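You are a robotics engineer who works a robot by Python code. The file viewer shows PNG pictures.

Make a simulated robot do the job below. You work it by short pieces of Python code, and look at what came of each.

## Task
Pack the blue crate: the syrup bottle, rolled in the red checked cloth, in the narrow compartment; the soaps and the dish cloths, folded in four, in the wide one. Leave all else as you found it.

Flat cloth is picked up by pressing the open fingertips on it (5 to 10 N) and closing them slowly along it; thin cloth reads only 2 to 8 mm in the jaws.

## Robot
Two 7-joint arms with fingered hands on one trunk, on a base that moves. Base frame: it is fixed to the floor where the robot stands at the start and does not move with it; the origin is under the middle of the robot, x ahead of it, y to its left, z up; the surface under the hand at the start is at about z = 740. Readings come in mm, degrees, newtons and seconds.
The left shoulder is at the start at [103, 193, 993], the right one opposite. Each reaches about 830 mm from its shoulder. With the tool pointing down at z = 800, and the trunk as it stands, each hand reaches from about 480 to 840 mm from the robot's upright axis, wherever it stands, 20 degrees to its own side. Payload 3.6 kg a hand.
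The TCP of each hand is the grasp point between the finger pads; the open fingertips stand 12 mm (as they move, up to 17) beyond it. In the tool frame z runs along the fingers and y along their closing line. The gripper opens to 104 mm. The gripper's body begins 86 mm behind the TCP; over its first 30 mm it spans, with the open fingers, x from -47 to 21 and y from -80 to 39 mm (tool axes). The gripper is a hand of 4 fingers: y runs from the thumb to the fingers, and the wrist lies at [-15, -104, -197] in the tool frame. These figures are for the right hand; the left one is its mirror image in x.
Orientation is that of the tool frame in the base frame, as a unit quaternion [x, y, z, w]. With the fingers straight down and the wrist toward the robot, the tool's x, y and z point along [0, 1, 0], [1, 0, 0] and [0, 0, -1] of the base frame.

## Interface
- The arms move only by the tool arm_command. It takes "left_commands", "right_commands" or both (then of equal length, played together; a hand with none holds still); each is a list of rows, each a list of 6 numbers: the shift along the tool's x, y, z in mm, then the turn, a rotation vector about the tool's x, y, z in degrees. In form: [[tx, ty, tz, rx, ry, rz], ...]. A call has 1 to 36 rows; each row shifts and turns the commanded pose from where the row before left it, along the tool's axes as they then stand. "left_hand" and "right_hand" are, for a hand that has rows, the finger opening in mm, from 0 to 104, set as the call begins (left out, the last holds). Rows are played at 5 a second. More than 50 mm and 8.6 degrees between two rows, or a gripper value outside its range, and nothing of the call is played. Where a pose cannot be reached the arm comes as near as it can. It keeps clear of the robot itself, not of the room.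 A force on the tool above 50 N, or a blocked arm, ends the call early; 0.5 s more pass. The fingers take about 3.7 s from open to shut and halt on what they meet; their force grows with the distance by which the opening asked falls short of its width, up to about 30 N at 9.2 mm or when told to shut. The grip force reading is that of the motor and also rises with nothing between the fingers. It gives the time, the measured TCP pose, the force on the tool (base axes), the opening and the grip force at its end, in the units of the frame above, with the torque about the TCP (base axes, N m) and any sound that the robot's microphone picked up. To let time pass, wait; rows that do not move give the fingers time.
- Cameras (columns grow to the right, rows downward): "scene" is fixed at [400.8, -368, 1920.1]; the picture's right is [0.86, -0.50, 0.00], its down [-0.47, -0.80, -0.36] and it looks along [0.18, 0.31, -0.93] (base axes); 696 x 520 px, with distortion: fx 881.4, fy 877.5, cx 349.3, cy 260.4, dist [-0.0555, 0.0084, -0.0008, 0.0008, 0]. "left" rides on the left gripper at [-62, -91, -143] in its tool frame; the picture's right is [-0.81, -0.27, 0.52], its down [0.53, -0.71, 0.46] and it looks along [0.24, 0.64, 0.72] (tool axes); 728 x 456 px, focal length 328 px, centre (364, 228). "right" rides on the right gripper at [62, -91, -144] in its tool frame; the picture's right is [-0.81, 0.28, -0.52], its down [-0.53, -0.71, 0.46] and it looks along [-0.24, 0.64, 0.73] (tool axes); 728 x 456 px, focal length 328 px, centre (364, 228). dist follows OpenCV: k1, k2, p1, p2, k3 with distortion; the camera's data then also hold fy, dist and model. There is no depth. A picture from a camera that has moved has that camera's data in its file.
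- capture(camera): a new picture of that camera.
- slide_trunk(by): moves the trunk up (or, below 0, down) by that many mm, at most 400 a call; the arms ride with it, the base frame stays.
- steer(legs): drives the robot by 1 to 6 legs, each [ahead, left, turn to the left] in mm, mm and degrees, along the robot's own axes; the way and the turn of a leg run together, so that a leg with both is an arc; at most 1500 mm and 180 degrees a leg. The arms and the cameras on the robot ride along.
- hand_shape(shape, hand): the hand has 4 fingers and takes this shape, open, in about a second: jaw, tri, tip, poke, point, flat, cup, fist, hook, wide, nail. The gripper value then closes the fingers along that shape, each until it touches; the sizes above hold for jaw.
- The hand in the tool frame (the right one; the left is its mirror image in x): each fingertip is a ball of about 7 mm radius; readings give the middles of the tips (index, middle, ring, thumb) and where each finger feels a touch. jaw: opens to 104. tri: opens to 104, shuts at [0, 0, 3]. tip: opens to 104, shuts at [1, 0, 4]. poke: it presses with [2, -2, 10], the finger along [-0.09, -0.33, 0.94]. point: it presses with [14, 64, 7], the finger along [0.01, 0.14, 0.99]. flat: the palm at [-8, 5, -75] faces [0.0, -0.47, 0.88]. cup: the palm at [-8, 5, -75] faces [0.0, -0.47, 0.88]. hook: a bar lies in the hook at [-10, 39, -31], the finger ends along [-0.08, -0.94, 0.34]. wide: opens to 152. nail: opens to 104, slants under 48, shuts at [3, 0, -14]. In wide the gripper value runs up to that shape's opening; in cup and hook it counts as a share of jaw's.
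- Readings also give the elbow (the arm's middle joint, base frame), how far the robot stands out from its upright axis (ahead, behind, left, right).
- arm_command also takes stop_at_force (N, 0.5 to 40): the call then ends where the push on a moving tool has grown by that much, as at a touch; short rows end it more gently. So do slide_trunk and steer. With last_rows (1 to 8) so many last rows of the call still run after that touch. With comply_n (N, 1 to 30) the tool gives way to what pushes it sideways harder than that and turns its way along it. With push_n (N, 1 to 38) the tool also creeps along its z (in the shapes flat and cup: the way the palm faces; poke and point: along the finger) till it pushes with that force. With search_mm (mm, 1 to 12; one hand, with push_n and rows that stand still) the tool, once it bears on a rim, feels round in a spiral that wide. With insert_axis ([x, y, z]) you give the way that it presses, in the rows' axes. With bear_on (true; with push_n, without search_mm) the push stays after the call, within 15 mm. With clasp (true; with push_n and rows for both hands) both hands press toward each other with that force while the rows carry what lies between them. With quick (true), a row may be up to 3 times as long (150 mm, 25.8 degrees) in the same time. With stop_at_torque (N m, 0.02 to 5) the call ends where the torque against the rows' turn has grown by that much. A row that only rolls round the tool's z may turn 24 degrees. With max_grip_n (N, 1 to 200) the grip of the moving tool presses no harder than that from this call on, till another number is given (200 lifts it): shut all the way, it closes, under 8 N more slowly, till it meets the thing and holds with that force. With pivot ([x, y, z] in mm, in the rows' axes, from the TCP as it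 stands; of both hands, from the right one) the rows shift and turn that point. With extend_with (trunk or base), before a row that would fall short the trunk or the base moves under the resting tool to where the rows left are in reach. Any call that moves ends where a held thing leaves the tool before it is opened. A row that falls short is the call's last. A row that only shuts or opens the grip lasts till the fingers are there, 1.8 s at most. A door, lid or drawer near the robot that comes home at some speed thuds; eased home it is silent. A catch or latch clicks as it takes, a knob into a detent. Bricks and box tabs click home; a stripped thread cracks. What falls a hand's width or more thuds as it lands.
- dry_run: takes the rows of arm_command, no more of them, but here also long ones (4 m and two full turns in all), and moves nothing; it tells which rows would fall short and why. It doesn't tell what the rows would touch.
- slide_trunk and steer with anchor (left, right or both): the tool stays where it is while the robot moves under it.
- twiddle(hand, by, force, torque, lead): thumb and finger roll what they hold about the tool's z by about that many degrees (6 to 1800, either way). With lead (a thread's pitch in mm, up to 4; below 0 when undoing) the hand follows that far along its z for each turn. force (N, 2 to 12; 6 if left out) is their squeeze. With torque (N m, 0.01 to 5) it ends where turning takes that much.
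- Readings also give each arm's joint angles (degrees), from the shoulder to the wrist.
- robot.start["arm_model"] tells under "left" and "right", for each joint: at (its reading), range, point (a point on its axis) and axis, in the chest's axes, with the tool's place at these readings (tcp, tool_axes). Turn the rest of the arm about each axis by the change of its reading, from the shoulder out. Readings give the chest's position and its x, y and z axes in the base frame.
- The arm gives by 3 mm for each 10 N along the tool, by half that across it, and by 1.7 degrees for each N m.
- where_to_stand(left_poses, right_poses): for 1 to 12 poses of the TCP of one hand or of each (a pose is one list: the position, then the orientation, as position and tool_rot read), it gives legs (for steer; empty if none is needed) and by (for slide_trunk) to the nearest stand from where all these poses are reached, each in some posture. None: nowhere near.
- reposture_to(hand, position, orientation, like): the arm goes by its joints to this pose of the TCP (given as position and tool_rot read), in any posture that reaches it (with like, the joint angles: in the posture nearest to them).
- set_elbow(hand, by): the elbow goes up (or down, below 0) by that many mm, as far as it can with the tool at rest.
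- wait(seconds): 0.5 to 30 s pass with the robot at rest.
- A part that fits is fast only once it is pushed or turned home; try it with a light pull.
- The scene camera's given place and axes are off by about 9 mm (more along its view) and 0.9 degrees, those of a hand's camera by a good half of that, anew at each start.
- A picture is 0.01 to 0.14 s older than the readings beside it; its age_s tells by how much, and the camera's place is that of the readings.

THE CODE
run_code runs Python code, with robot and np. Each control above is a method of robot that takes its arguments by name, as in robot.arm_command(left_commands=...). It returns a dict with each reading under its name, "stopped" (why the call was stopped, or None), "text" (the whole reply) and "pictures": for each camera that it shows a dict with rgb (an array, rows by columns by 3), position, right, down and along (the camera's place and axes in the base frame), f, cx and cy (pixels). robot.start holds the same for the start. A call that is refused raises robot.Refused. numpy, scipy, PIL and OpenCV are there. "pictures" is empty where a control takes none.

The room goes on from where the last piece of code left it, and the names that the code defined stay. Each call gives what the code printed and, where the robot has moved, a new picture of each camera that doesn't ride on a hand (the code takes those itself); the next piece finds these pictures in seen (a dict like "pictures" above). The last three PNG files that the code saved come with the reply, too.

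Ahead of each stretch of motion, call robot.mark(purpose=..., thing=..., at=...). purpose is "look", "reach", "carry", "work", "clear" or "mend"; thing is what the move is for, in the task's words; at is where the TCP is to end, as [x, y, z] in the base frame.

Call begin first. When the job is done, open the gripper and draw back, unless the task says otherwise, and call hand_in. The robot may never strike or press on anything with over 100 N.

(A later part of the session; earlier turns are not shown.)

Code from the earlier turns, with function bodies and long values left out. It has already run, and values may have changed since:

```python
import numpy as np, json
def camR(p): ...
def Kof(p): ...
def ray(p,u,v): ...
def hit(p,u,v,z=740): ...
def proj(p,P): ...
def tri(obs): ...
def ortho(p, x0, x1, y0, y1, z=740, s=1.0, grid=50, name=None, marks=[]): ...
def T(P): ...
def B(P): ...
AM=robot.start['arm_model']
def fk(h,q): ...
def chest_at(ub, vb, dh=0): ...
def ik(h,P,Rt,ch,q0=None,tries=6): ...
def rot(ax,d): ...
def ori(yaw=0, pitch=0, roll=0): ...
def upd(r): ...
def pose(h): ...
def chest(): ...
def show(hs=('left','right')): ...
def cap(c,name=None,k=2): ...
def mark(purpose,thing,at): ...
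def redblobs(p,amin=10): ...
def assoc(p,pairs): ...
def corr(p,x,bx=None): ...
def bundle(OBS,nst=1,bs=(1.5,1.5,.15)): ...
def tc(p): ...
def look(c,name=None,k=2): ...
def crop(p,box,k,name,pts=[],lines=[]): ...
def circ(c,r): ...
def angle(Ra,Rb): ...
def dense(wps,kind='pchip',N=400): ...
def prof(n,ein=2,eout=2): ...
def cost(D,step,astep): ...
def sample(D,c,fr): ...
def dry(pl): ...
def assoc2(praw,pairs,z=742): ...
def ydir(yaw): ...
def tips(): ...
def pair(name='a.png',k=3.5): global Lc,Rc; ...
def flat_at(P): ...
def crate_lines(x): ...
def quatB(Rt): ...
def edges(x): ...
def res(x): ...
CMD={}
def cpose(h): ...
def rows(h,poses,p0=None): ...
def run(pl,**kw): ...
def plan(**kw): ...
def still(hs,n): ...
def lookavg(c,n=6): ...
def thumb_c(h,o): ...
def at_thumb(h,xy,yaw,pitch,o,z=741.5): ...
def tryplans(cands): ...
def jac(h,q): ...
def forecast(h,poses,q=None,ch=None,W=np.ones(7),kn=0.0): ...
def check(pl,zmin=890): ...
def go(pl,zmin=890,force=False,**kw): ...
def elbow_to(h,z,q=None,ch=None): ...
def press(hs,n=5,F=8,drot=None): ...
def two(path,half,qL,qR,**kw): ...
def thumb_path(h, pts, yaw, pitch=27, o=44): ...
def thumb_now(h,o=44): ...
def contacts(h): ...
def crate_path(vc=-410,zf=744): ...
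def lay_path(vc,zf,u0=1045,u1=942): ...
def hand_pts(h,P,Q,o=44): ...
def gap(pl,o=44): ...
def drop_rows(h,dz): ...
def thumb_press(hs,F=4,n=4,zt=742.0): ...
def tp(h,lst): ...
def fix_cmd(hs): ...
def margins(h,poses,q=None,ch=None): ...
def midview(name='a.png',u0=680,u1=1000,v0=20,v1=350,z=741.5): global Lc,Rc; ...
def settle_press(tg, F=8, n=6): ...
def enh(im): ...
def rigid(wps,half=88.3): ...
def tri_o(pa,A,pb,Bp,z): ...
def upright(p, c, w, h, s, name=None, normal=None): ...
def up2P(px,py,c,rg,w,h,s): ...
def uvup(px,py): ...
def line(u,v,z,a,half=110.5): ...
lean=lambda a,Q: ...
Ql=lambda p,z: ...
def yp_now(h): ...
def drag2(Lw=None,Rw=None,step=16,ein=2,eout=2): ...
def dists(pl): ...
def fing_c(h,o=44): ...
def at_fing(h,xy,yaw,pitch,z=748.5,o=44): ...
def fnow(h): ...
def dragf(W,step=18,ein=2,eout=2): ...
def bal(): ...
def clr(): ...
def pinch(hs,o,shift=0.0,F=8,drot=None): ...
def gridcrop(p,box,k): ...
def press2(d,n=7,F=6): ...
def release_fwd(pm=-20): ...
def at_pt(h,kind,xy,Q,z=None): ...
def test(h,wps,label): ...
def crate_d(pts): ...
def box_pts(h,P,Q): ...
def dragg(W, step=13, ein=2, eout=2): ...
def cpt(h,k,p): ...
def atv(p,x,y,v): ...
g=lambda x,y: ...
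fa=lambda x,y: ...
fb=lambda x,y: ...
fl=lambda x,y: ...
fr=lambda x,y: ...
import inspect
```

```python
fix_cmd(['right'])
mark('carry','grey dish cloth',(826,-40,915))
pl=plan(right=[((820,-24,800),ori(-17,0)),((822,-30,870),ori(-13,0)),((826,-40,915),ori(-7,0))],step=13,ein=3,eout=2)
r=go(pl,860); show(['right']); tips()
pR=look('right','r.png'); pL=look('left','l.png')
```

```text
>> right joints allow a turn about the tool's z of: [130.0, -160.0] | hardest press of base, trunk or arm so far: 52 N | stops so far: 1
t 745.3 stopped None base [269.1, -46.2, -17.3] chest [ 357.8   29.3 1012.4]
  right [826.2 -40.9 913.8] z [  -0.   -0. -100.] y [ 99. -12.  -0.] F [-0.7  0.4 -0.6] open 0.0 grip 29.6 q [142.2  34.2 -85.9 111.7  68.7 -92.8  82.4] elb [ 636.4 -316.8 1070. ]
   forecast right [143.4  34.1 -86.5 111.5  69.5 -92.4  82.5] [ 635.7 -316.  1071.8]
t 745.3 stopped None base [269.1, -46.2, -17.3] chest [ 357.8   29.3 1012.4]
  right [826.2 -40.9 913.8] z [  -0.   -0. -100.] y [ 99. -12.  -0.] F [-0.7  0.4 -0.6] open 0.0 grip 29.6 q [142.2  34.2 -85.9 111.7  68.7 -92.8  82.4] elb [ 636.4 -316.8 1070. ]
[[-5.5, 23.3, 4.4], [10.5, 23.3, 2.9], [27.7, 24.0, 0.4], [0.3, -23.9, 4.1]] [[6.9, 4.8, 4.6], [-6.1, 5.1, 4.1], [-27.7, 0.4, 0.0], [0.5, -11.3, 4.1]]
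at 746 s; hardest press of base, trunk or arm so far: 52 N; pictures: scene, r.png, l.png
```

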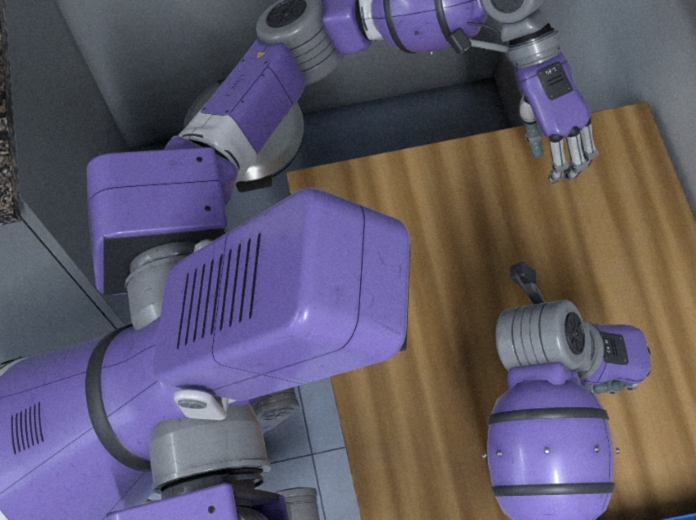

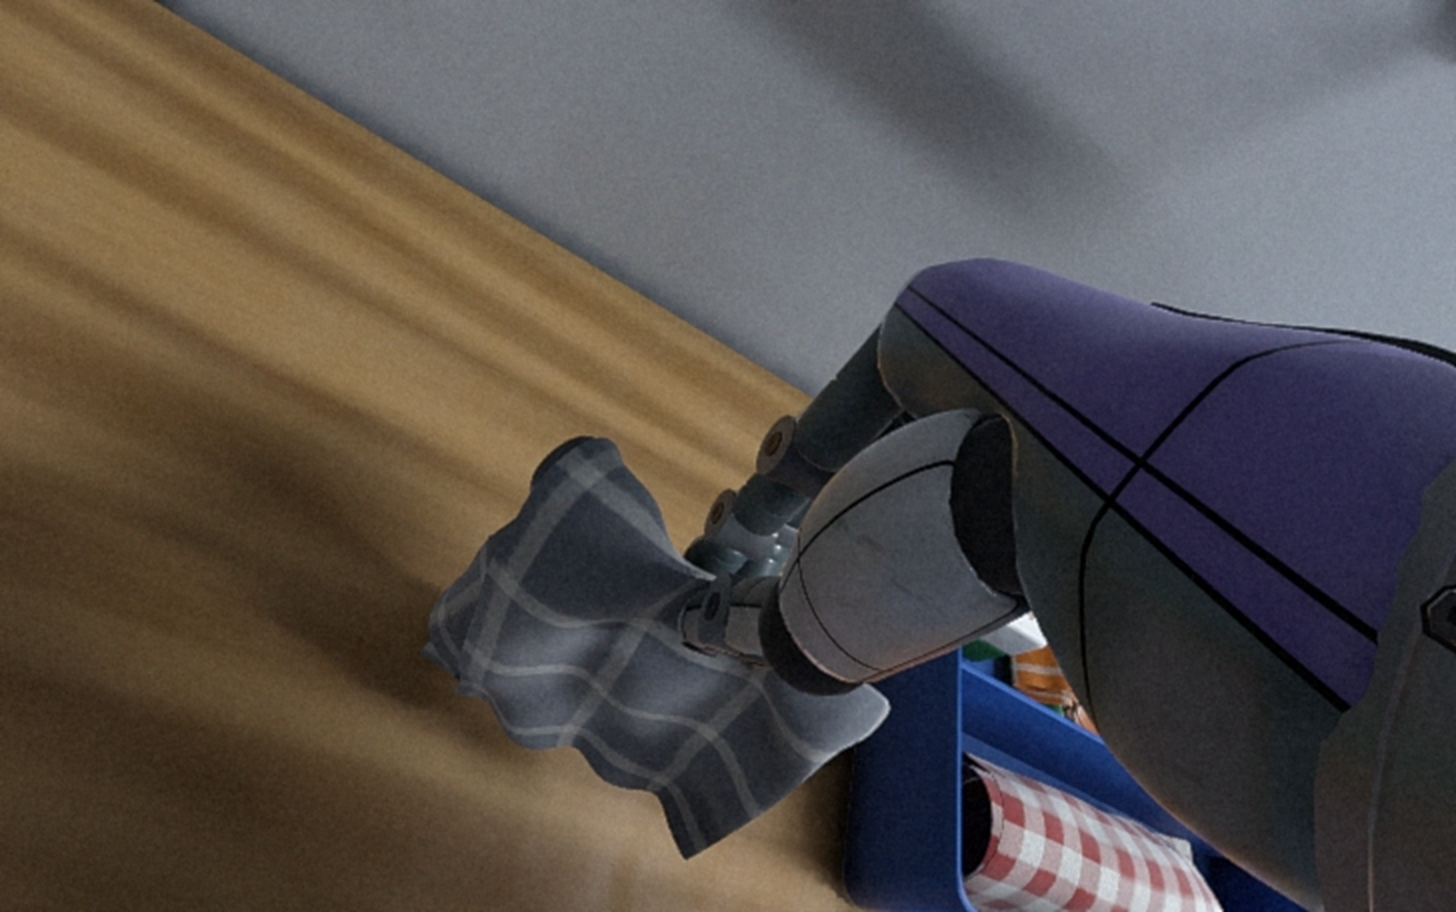

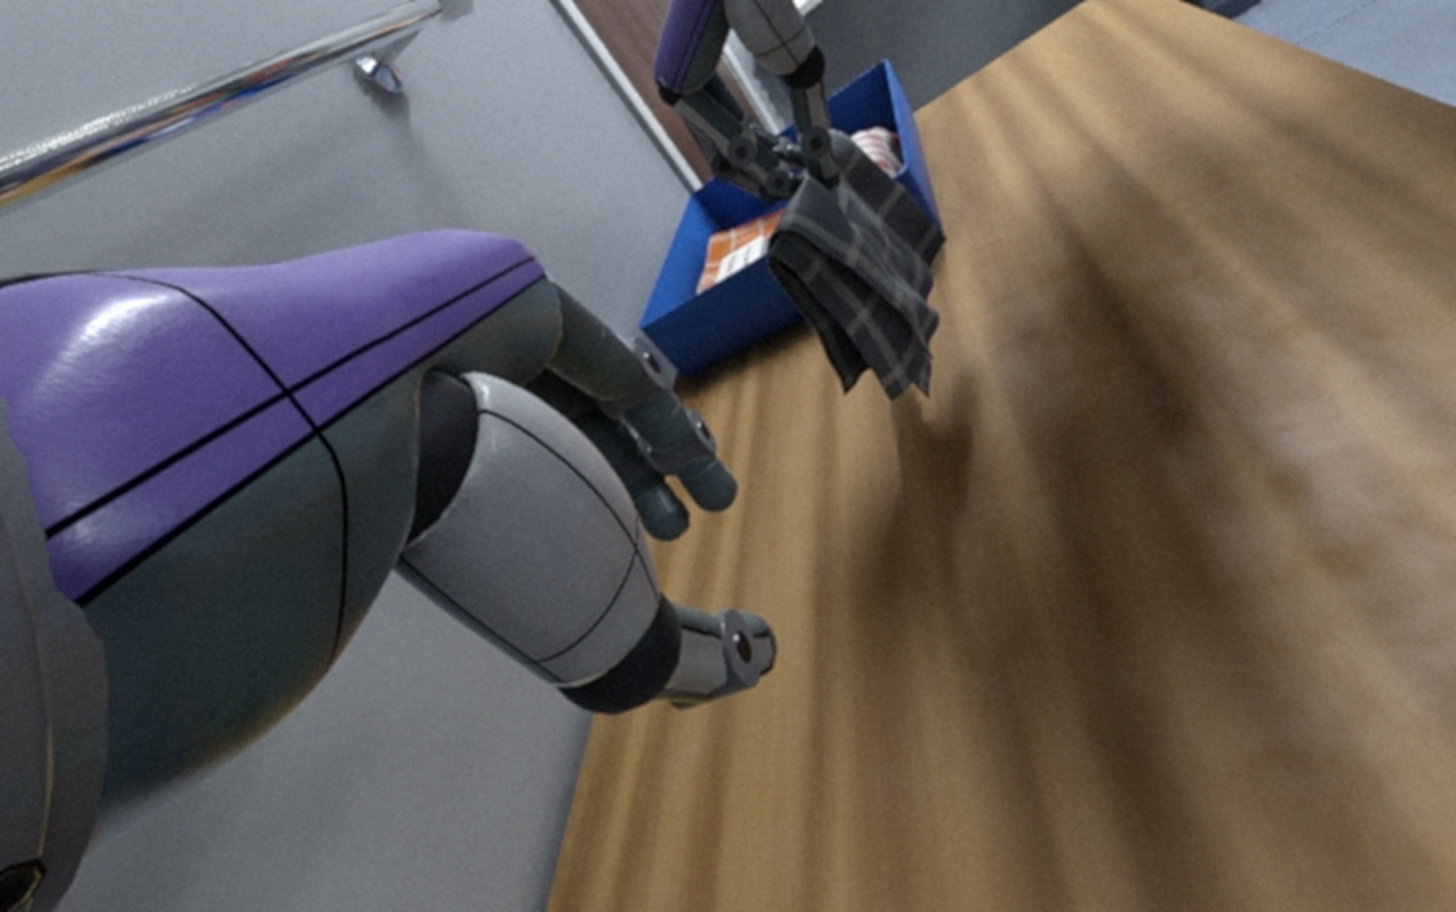

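```python
pL=lookavg('left',4); pR=lookavg('right',4)
crop(pL,(360,50,500,210),7,'l.png'); crop(pR,(190,200,470,440),4,'r.png')
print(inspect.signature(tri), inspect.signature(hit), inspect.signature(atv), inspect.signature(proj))
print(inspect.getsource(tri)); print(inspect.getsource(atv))
```

```text
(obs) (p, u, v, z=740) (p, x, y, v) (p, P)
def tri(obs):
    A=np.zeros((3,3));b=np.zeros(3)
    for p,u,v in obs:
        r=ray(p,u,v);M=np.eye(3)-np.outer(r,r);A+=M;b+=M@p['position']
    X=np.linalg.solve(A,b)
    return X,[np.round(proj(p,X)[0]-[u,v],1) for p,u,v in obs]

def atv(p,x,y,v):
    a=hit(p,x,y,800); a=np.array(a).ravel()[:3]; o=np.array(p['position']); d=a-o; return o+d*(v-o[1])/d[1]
at 747 s; hardest press of base, trunk or arm so far: 52 N; pictures: l.png, r.png
```

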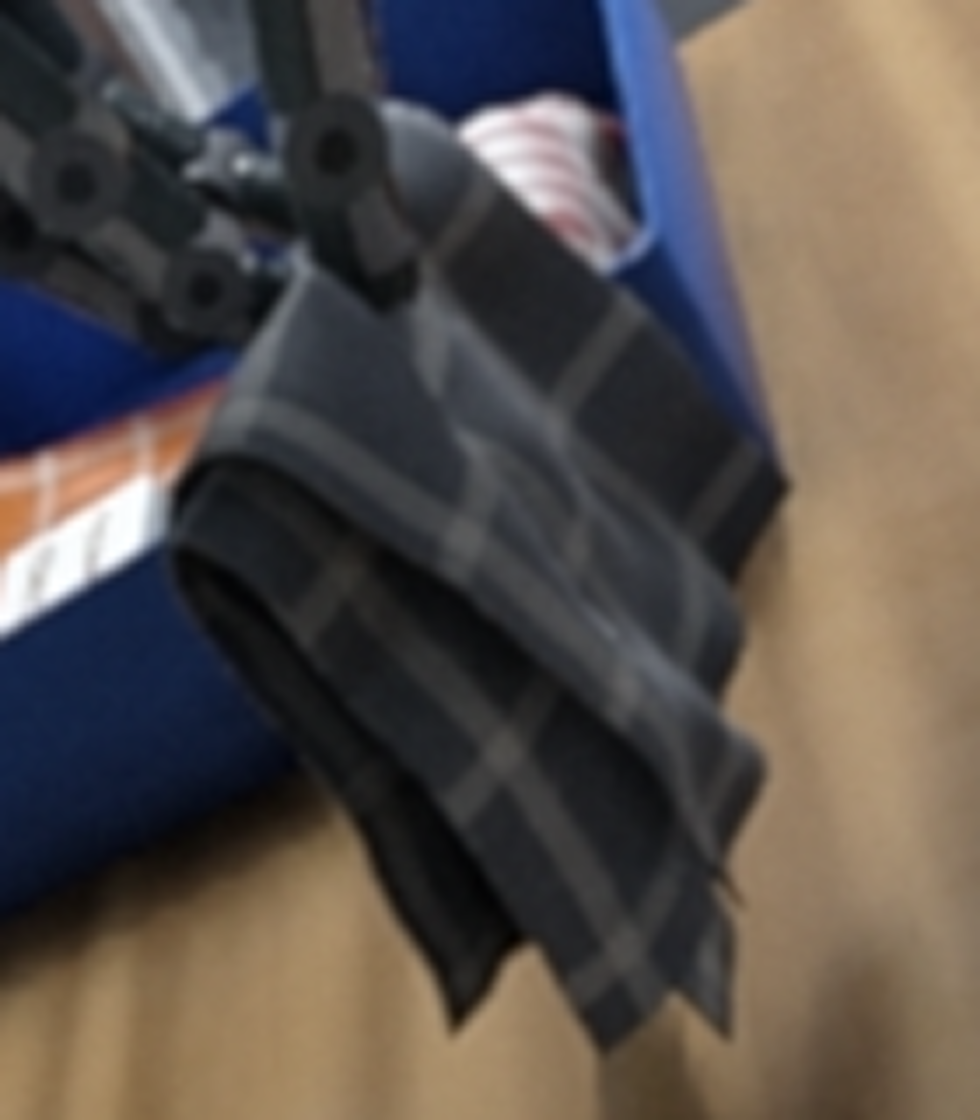

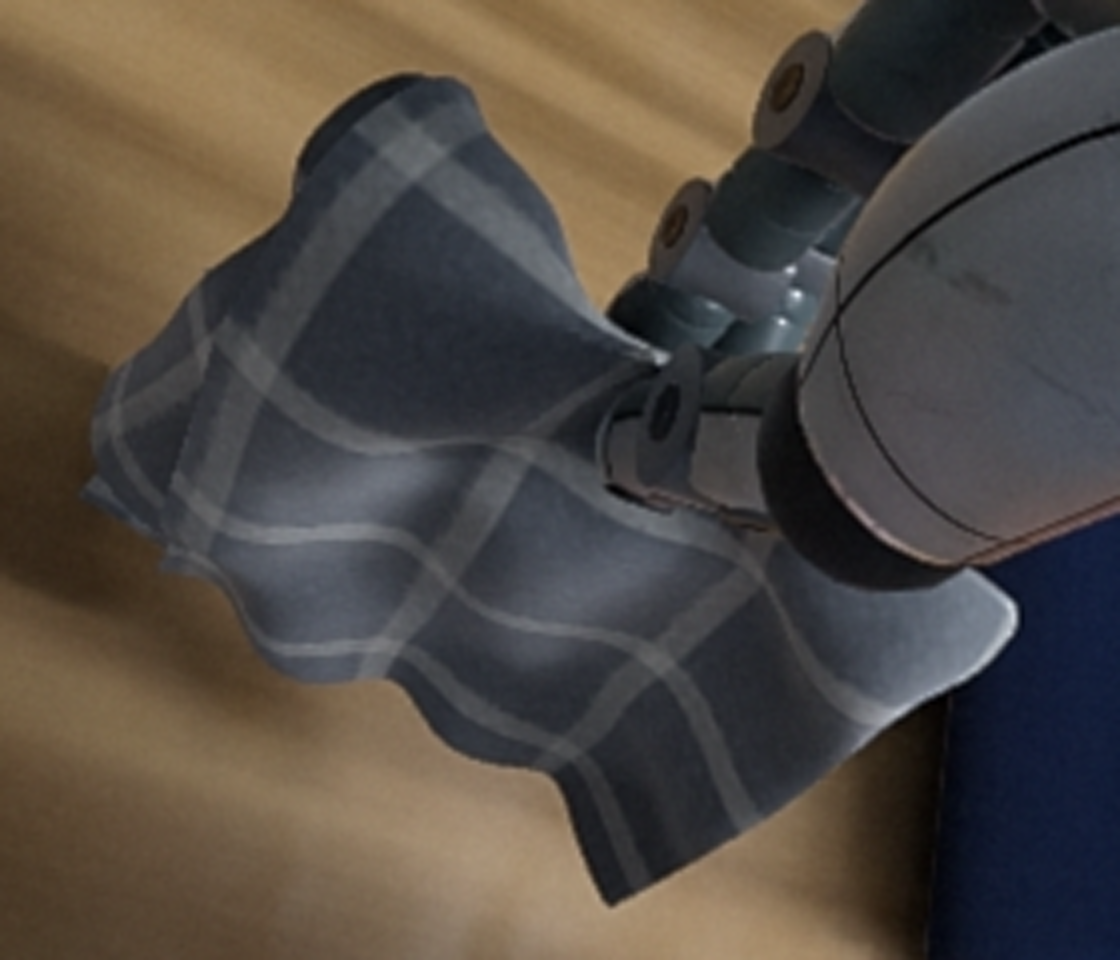

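```python
L=lambda x,y:(pL,360+x/7,50+y/7); Rr=lambda x,y:(pR,190+x/4,200+y/4)
print('right bottom corner',tri([L(790,487),Rr(612,905)]))
print('top hem corner',tri([L(742,905),Rr(163,568)]))
print('low corner',tri([L(728,1040),Rr(82,492)]))
print('left crease end',tri([L(215,455),Rr(440,80)]))
print('right crease end',tri([L(410,105),Rr(1015,615)]))
for xy in ((455,1030),(605,1052),(728,1040)): print(xy,[np.round(atv(*L(*xy),v)) for v in (0,-10,20)])
```

```text
right bottom corner (array([776.2, -98.6, 807.4]), [array([ 0.6, -0.2]), array([ 0.3, -1.3])])
top hem corner (array([809.9,  -3.2, 790. ]), [array([ 0.4, -0.1]), array([ 0.3, -0.6])])
low corner (array([820.7,  14.8, 778.4]), [array([ 0.2, -0. ]), array([ 0.2, -0.4])])
left crease end (array([844. ,   4.7, 913.1]), [array([-3.1, -0.1]), array([-2.9,  5.4])])
right crease end (array([807. , -97.4, 911. ]), [array([-3. ,  0.5]), array([-2.3,  6.3])])
(455, 1030) [array([864.,   0., 795.]), array([867., -10., 788.]), array([858.,  20., 809.])]
(605, 1052) [array([843.,   0., 776.]), array([846., -10., 769.]), array([838.,  20., 791.])]
(728, 1040) [array([824.,   0., 767.]), array([825., -10., 759.]), array([820.,  20., 783.])]
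at 747 s; hardest press of base, trunk or arm so far: 52 N; pictures: none, as the robot has not moved
```

```python
for yw in (-4,2,6):
    way=[((824,-125,962),ori((yw-7)/2,-3)),((756,-320,970),ori(yw,-10)),((730,-398,950),ori(yw,-12)),((748,-402,916),ori(yw,-14)),((795,-404,880),ori(yw,-17)),((850,-405,857),ori(yw,-17)),((880,-405,850),ori(yw,-15)),((925,-406,841),ori(yw,-9)),((975,-407,828),ori(yw,-1)),((1012,-408,812),ori(yw,7)),((1030,-408,806),ori(yw,11))]
    pl=plan(right=way,step=30)
    F=forecast('right',pl['right']); Qs=np.array([f[0] for f in F]); E=np.array([f[1] for f in F])
    print(yw,len(F),Qs.min(0),Qs.max(0),E[:,2].min(), np.round(min(crate_d(box_pts('right',P,Q)) for P,Q in pl['right']),1) if np.ndim(crate_d(box_pts('right',*pl['right'][0])))==0 else crate_d(box_pts('right',*pl['right'][-1])))
print(np.array(AM['right']['range']))
```

```text
-4 27 [122.7  35.4 -86.6  46.4  69.7 -96.5   3.4] [147.7  84.2 -77.9 111.7  89.1 -42.   80.9] 982.569231352069 0.0
2 27 [121.6  35.5 -85.8  41.2  69.7 -95.3 -11.4] [147.   84.2 -77.2 111.7  91.4 -43.4  80.6] 979.4655833826359 0.0
6 27 [121.1  35.5 -85.3  36.4  69.8 -94.8 -21.5] [146.5  84.1 -76.5 111.7  95.9 -45.4  80.3] 978.3003752417684 0.0
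[[ -66.  170.]
 [ -23.  147.]
 [-147.  147.]
 [   2.  144.]
 [-164.  164.]
 [-115.  115.]
 [-172.  172.]]
at 747 s; hardest press of base, trunk or arm so far: 52 N; pictures: none, as the robot has not moved
```

```python
yw=2
mark('carry','grey dish cloth',(1030,-408,808))
pl=plan(right=[((820,-115,965),ori(-4,-3)),((756,-315,972),ori(1,-10)),((728,-396,950),ori(yw,-12))],step=26,ein=3,eout=4)
r=go(pl,860); tips()
pR=look('right','r.png'); pL=lookavg('left',3); crop(pL,(340,0,520,150),6,'l.png')
```

```text
>> right joints allow a turn about the tool's z of: [60.0, -80.0] | hardest press of base, trunk or arm so far: 52 N | stops so far: 1
t 750.9 stopped None base [269.1, -46.2, -17.3] chest [ 359.4   29.2 1006.3]
  right [ 729.3 -396.4  948.7] z [-21.  -1. -98.] y [ 98.   4. -21.] F [-1.2  0.4  0. ] open 0.0 grip 30.1 q [142.9  84.3 -73.7 102.2  91.3 -95.9  15.6] elb [ 426.6 -471.9 1017. ]
   forecast right [145.6  84.9 -77.9 102.8  91.4 -94.6  15.8] [ 421.8 -472.  1023.1]
[[-5.5, 23.3, 4.4], [10.5, 23.3, 2.9], [27.7, 24.0, 0.4], [0.3, -23.9, 4.1]] [[6.9, 4.8, 4.6], [-6.1, 5.1, 4.1], [-27.7, 0.4, 0.0], [0.5, -11.3, 4.1]]
at 751 s; hardest press of base, trunk or arm so far: 52 N; pictures: scene, r.png, l.png
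```

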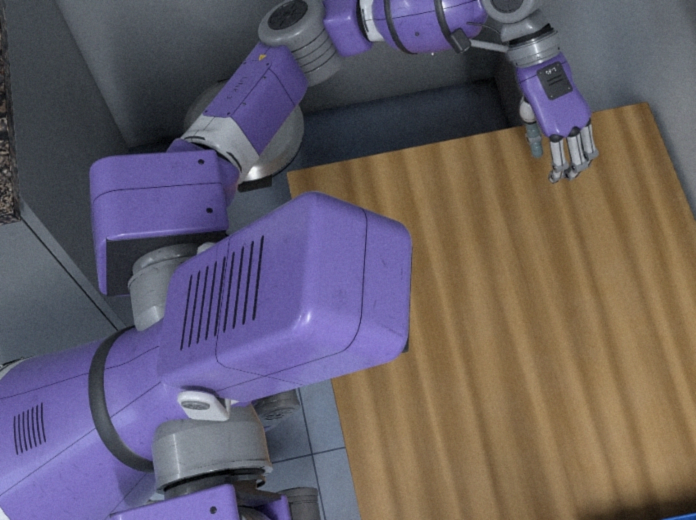

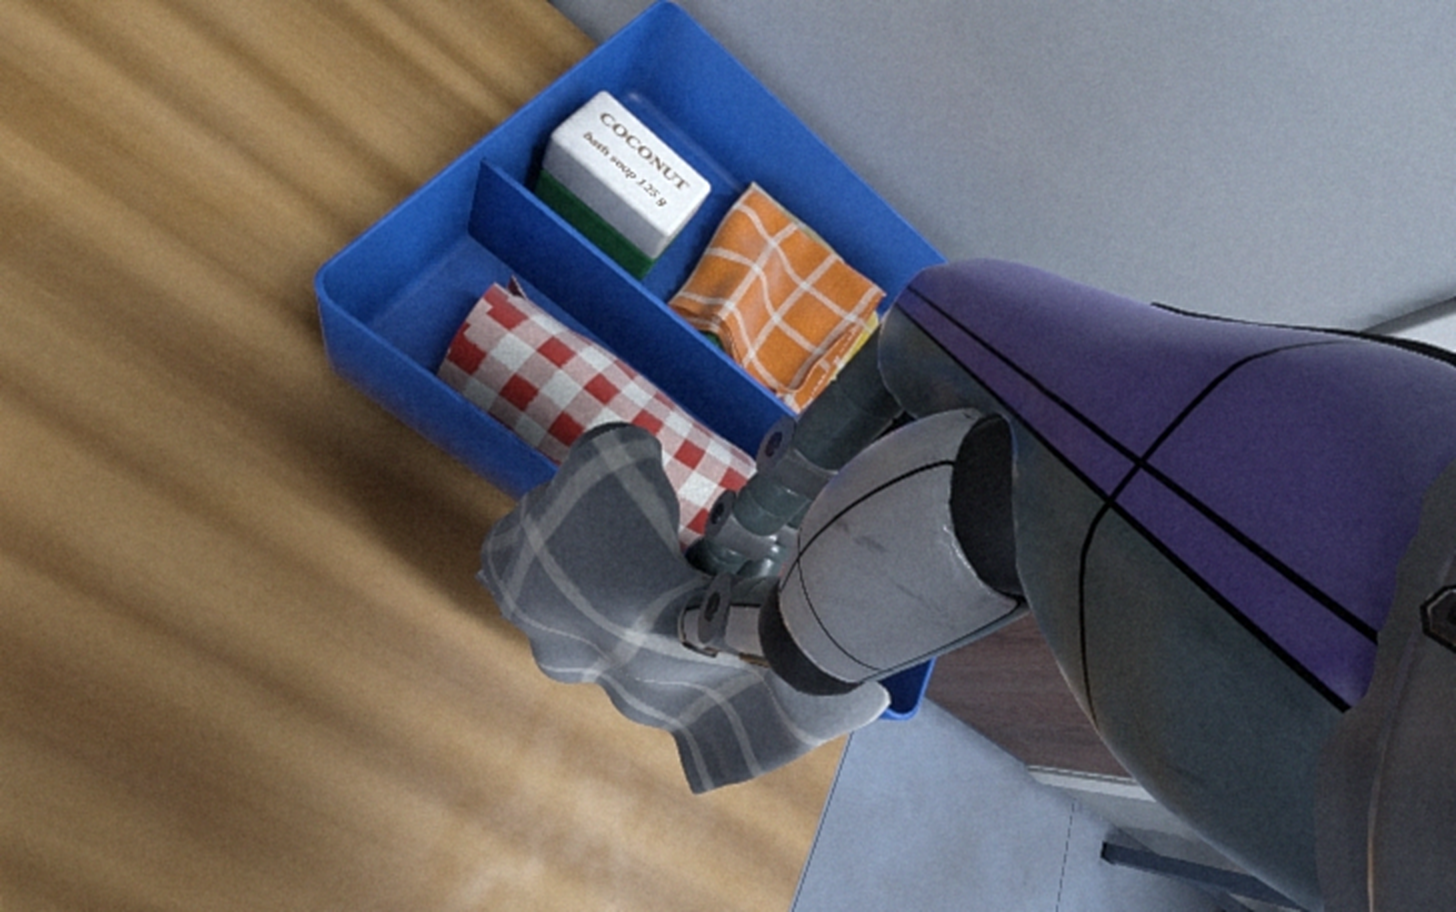

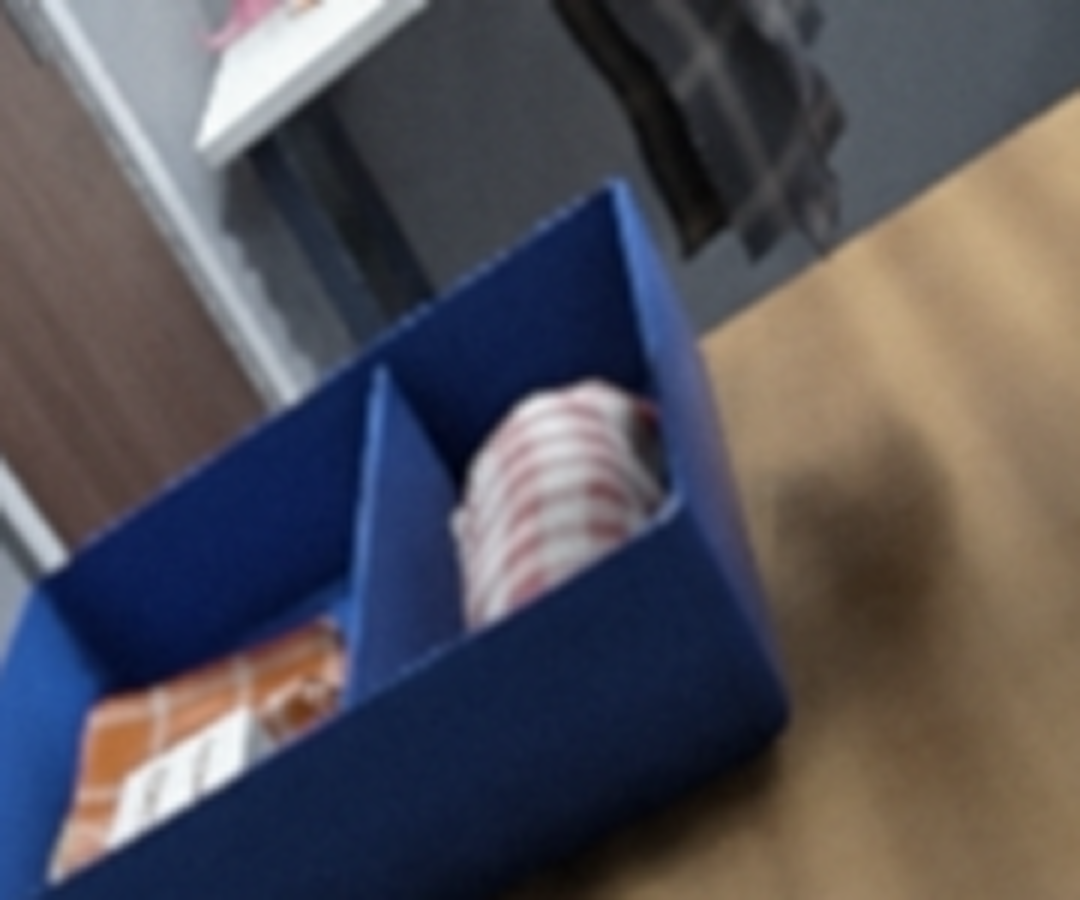

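```python
pl=plan(right=[((746,-402,916),ori(yw,-14)),((795,-404,880),ori(yw,-17)),((850,-405,857),ori(yw,-17)),((885,-405,850),ori(yw,-15))],step=14,ein=2,eout=2)
r=go(pl,860,stop_at_force=12); tips()
pR=look('right','r.png'); pL=lookavg('left',3); crop(pL,(320,0,500,150),6,'l.png')
```

```text
>> right joints allow a turn about the tool's z of: [110.0, -40.0] | hardest press of base, trunk or arm so far: 52 N | stops so far: 1
t 759.8 stopped None base [269.1, -46.2, -17.3] chest [ 359.6   29.2 1005.5]
  right [ 886.1 -405.1  848.4] z [-26.  -1. -96.] y [ 96.   3. -27.] F [-1.6  0.5 -0.3] open 0.0 grip 29.9 q [132.8  59.6 -82.6  65.5  86.  -79.7   3.2] elb [ 553.8 -419.4 1011. ]
   forecast right [132.2  60.1 -81.5  66.3  85.6 -79.8   3.6] [ 551.9 -420.6 1010.6]
[[-5.5, 23.3, 4.4], [10.5, 23.3, 2.9], [27.7, 24.0, 0.4], [0.3, -23.9, 4.1]] [[6.9, 4.8, 4.6], [-6.1, 5.1, 4.1], [-27.7, 0.4, 0.0], [0.5, -11.3, 4.1]]
at 760 s; hardest press of base, trunk or arm so far: 52 N; pictures: scene, r.png, l.png
```

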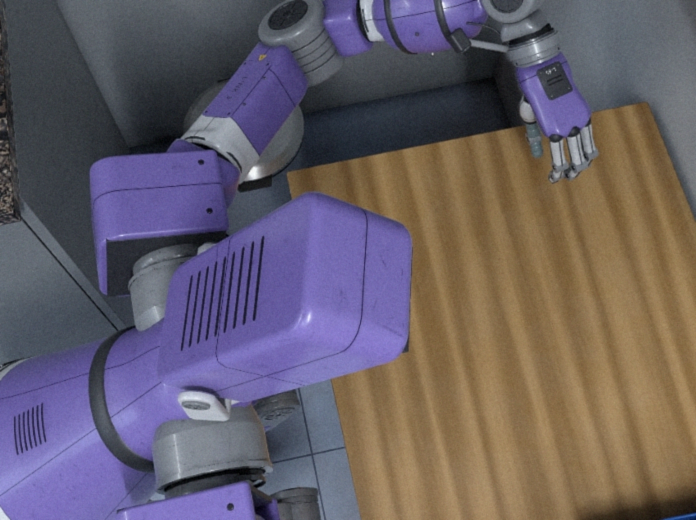

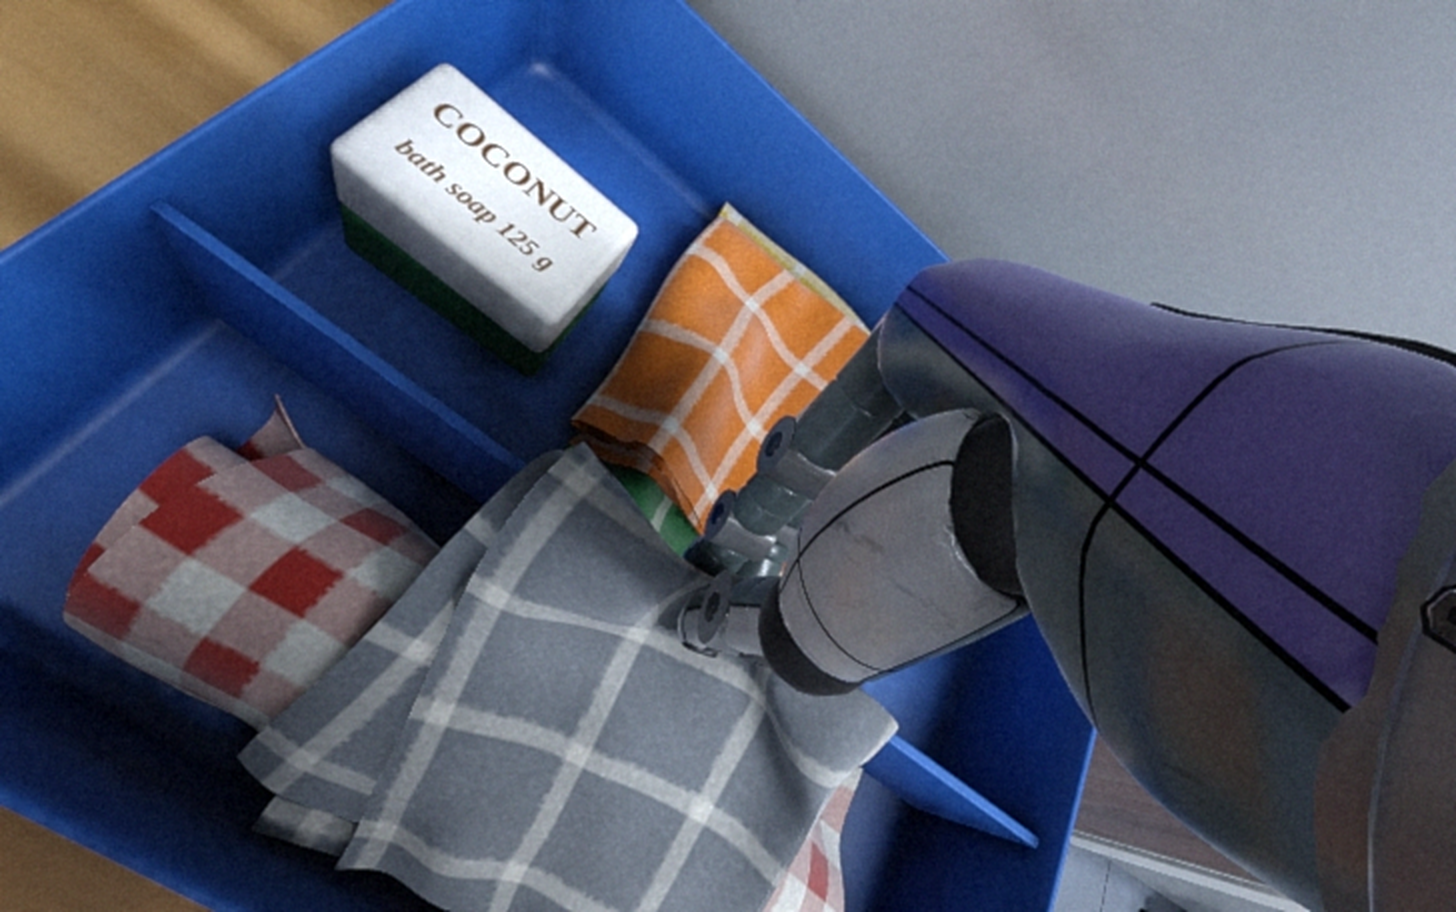

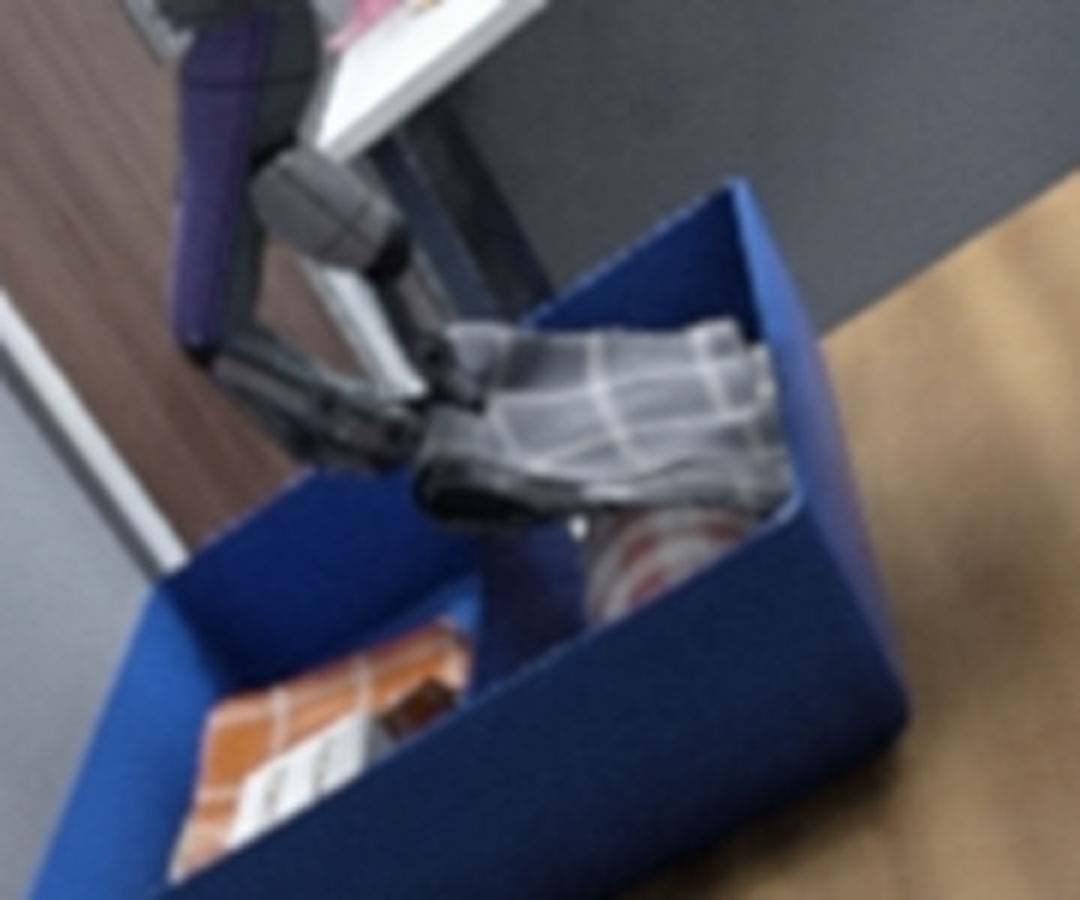

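```python
ortho(pR,750,1090,-520,-220,812,3,name='o.png')
for nm,xy in (('left hem lower',(120,381)),('corner2',(127,414)),('top hem',(168,434)),('crease L',(292,222)),('crease R',(448,364))):
    print(nm,[np.round(hit(pR,*xy,z)).ravel() for z in (800,815,835)])
```

```text
left hem lower [array([ 795., -331.,  800.]), array([ 798., -332.,  815.]), array([ 802., -334.,  835.])]
corner2 [array([ 784., -343.,  800.]), array([ 788., -343.,  815.]), array([ 793., -343.,  835.])]
top hem [array([ 784., -364.,  800.]), array([ 787., -363.,  815.]), array([ 792., -361.,  835.])]
crease L [array([ 912., -357.,  800.]), array([ 906., -356.,  815.]), array([ 899., -355.,  835.])]
crease R [array([ 888., -507.,  800.]), array([ 884., -496.,  815.]), array([ 879., -480.,  835.])]
at 760 s; hardest press of base, trunk or arm so far: 52 N; pictures: o.png
```

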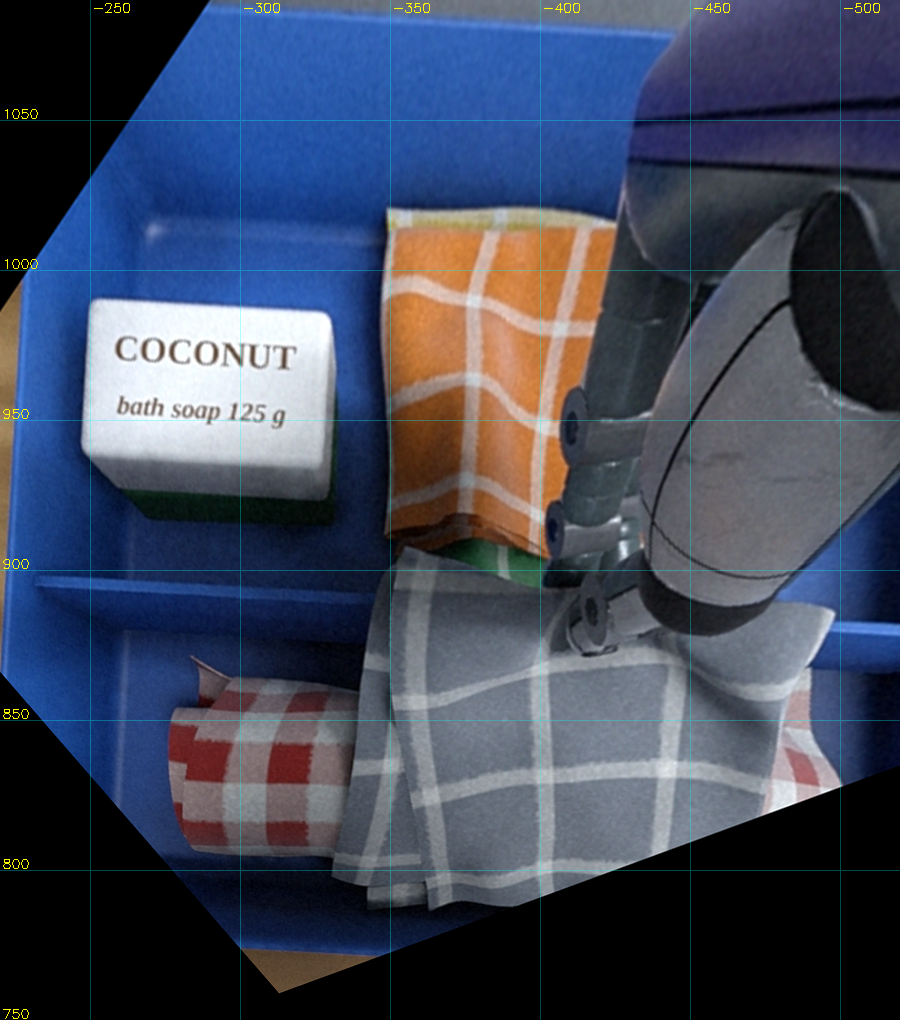

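```python
pl=plan(right=[((925,-409,841),ori(yw,-9)),((975,-413,828),ori(yw,-1)),((1011,-414,814),ori(1,7)),((1028,-414,806),ori(0,11))],step=14,ein=2,eout=3)
r=go(pl,860,stop_at_force=8); tips()
pR=look('right','r.png'); pL=lookavg('left',3); crop(pL,(300,0,480,150),6,'l.png'); ortho(pR,850,1090,-520,-280,785,4,name='o.png')
```

```text
>> right joints allow a turn about the tool's z of: [70.0, -10.0] | hardest press of base, trunk or arm so far: 52 N | stops so far: 1
t 766.6 stopped None base [269.1, -46.2, -17.3] chest [ 359.5   29.3 1005.3]
  right [1028.7 -414.7  803.4] z [ 19.   0. -98.] y [98.  0. 19.] F [-0.8  0.3 -0.2] open 0.0 grip 29.9 q [121.4  47.1 -76.8  42.8  86.6 -44.4  -7.8] elb [ 604.9 -374.5  972. ]
   forecast right [121.8  47.5 -77.4  43.7  86.5 -44.4  -6.9] [ 603.4 -376.   973.1]
[[-5.5, 23.3, 4.4], [10.5, 23.3, 2.9], [27.7, 24.0, 0.4], [0.3, -23.9, 4.1]] [[6.8, 4.1, 6.3], [-6.8, 6.2, 5.0], [-27.7, 0.4, 0.0], [0.5, -11.3, 4.1]]
at 767 s; hardest press of base, trunk or arm so far: 52 N; pictures: scene, r.png, l.png, o.png
```

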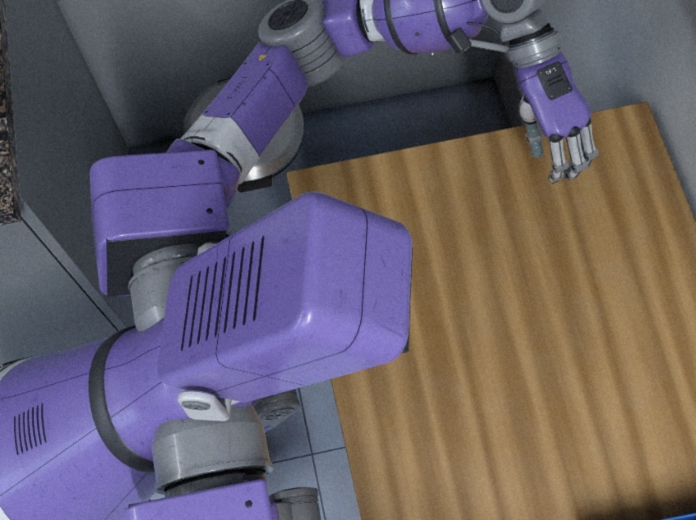

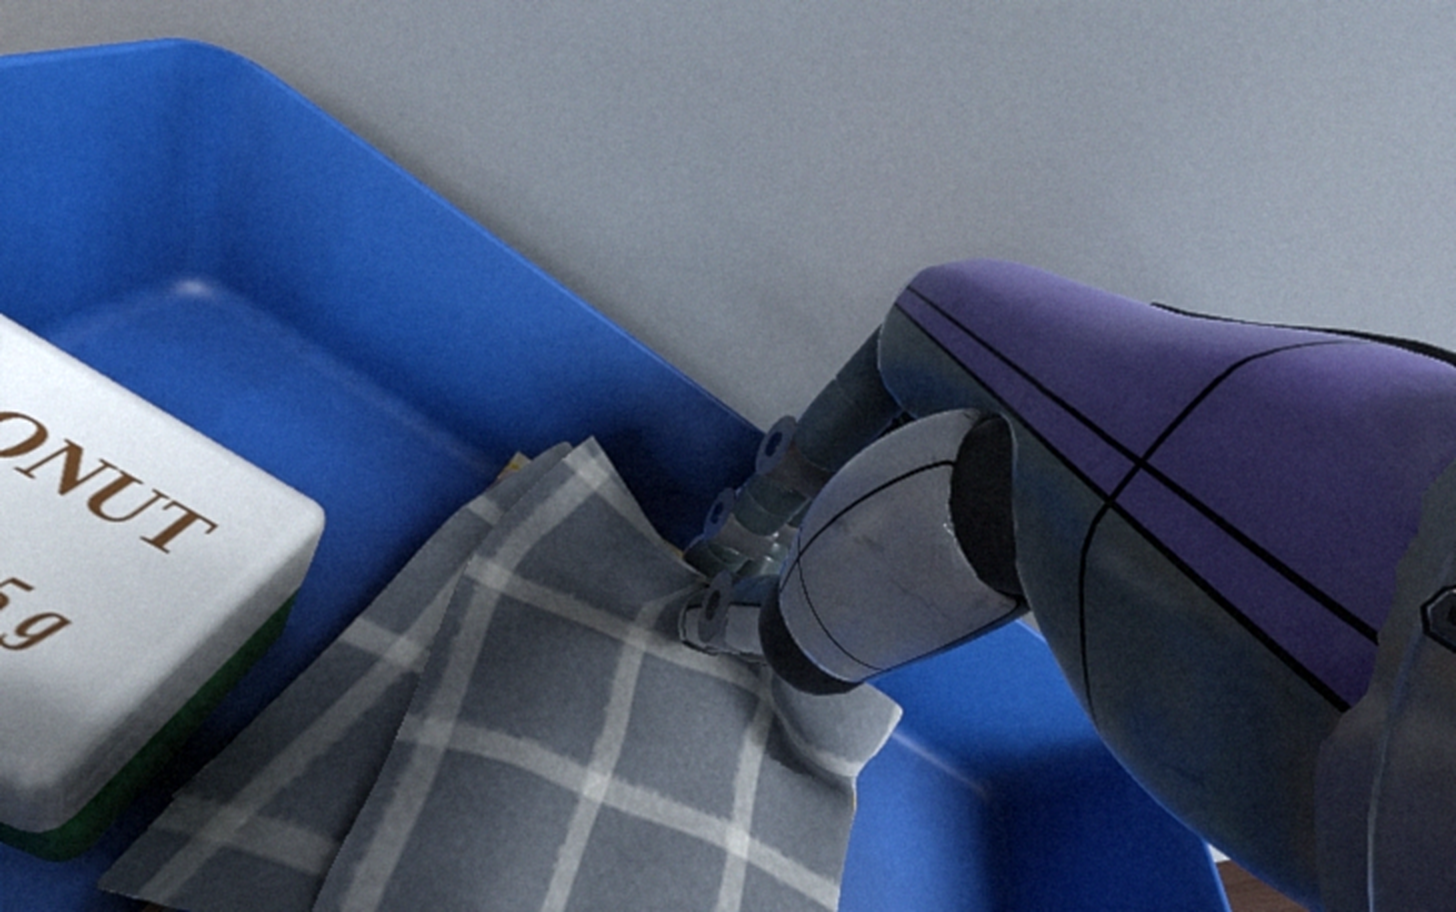

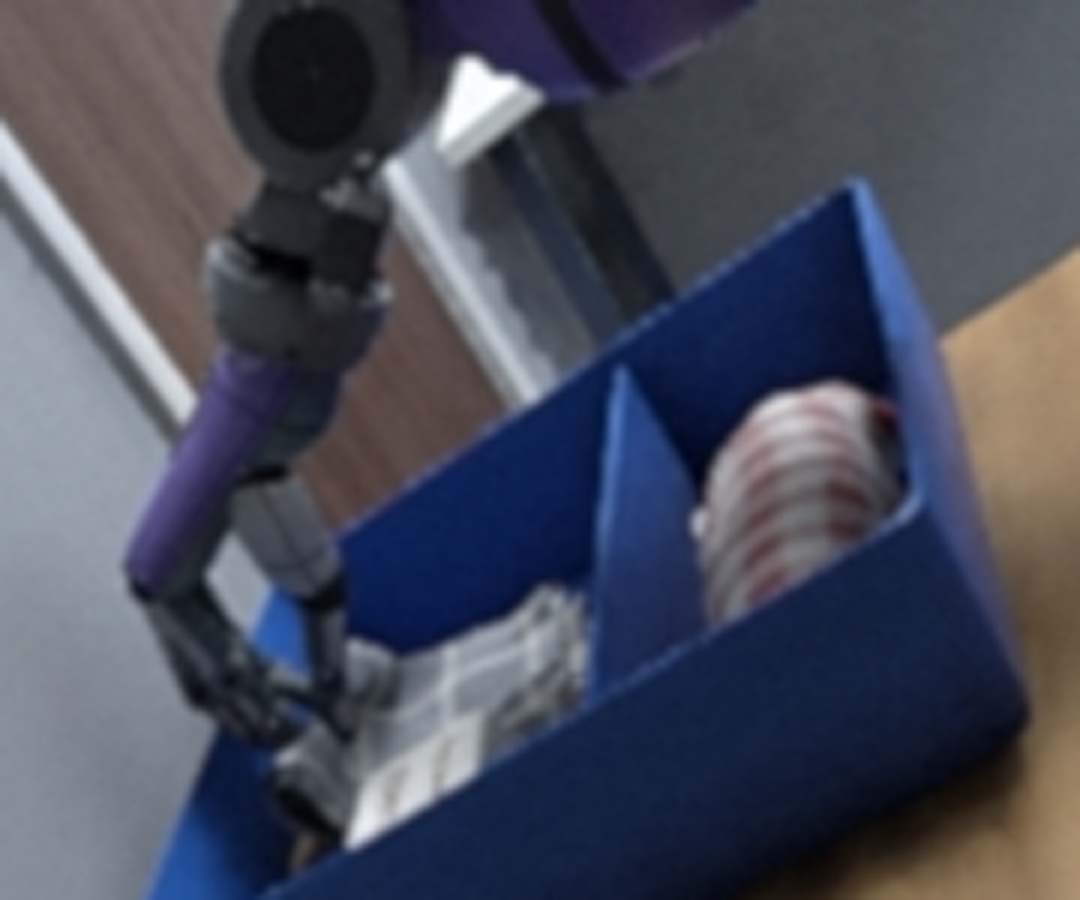

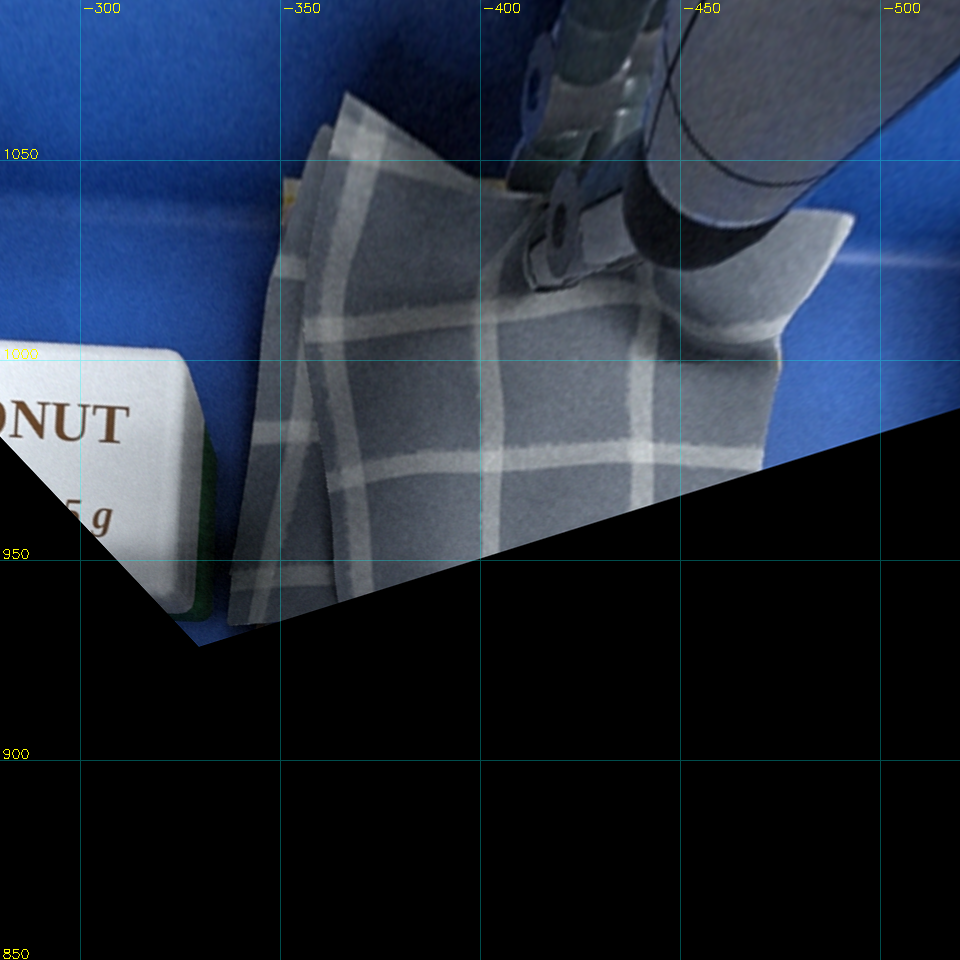

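```python
mark('clear','grey dish cloth',(1020,-412,852))
pl=plan(right=[((1028,-414,811),ori(0,11)),((1028,-414,826),ori(0,11)),((1020,-412,852),ori(0,8))],n=9,ein=6,eout=1)
r=go(pl,860,rh=22,stop_at_force=10); tips()
pR=look('right','r.png'); pL=lookavg('left',3); crop(pL,(300,0,480,150),6,'l.png')
```

```text
>> right joints allow a turn about the tool's z of: [70.0, -10.0] | hardest press of base, trunk or arm so far: 52 N | stops so far: 1
t 769.2 stopped None base [269.1, -46.1, -17.3] chest [ 359.7   29.4 1004.4]
  right [1020.9 -412.8  850.2] z [ 14.  -0. -99.] y [99.  0. 14.] F [-0.7  0.6 -0.3] open 23.2 grip 0.0 q [129.3  46.5 -81.2  41.8  88.2 -52.2  -7. ] elb [ 608.2 -371.4 1000. ]
   forecast right [127.9  46.8 -77.6  42.7  85.4 -53.2  -6.4] [ 606.9 -372.8  997.5]
[[-5.5, 23.3, 4.4], [10.5, 23.3, 2.9], [27.7, 24.0, 0.4], [0.3, -23.9, 4.1]] [[6.2, 18.0, 4.0], [-11.1, 17.9, 3.9], [-27.6, 17.6, -0.1], [-0.1, -19.9, 2.5]]
at 769 s; hardest press of base, trunk or arm so far: 52 N; pictures: scene, r.png, l.png
```

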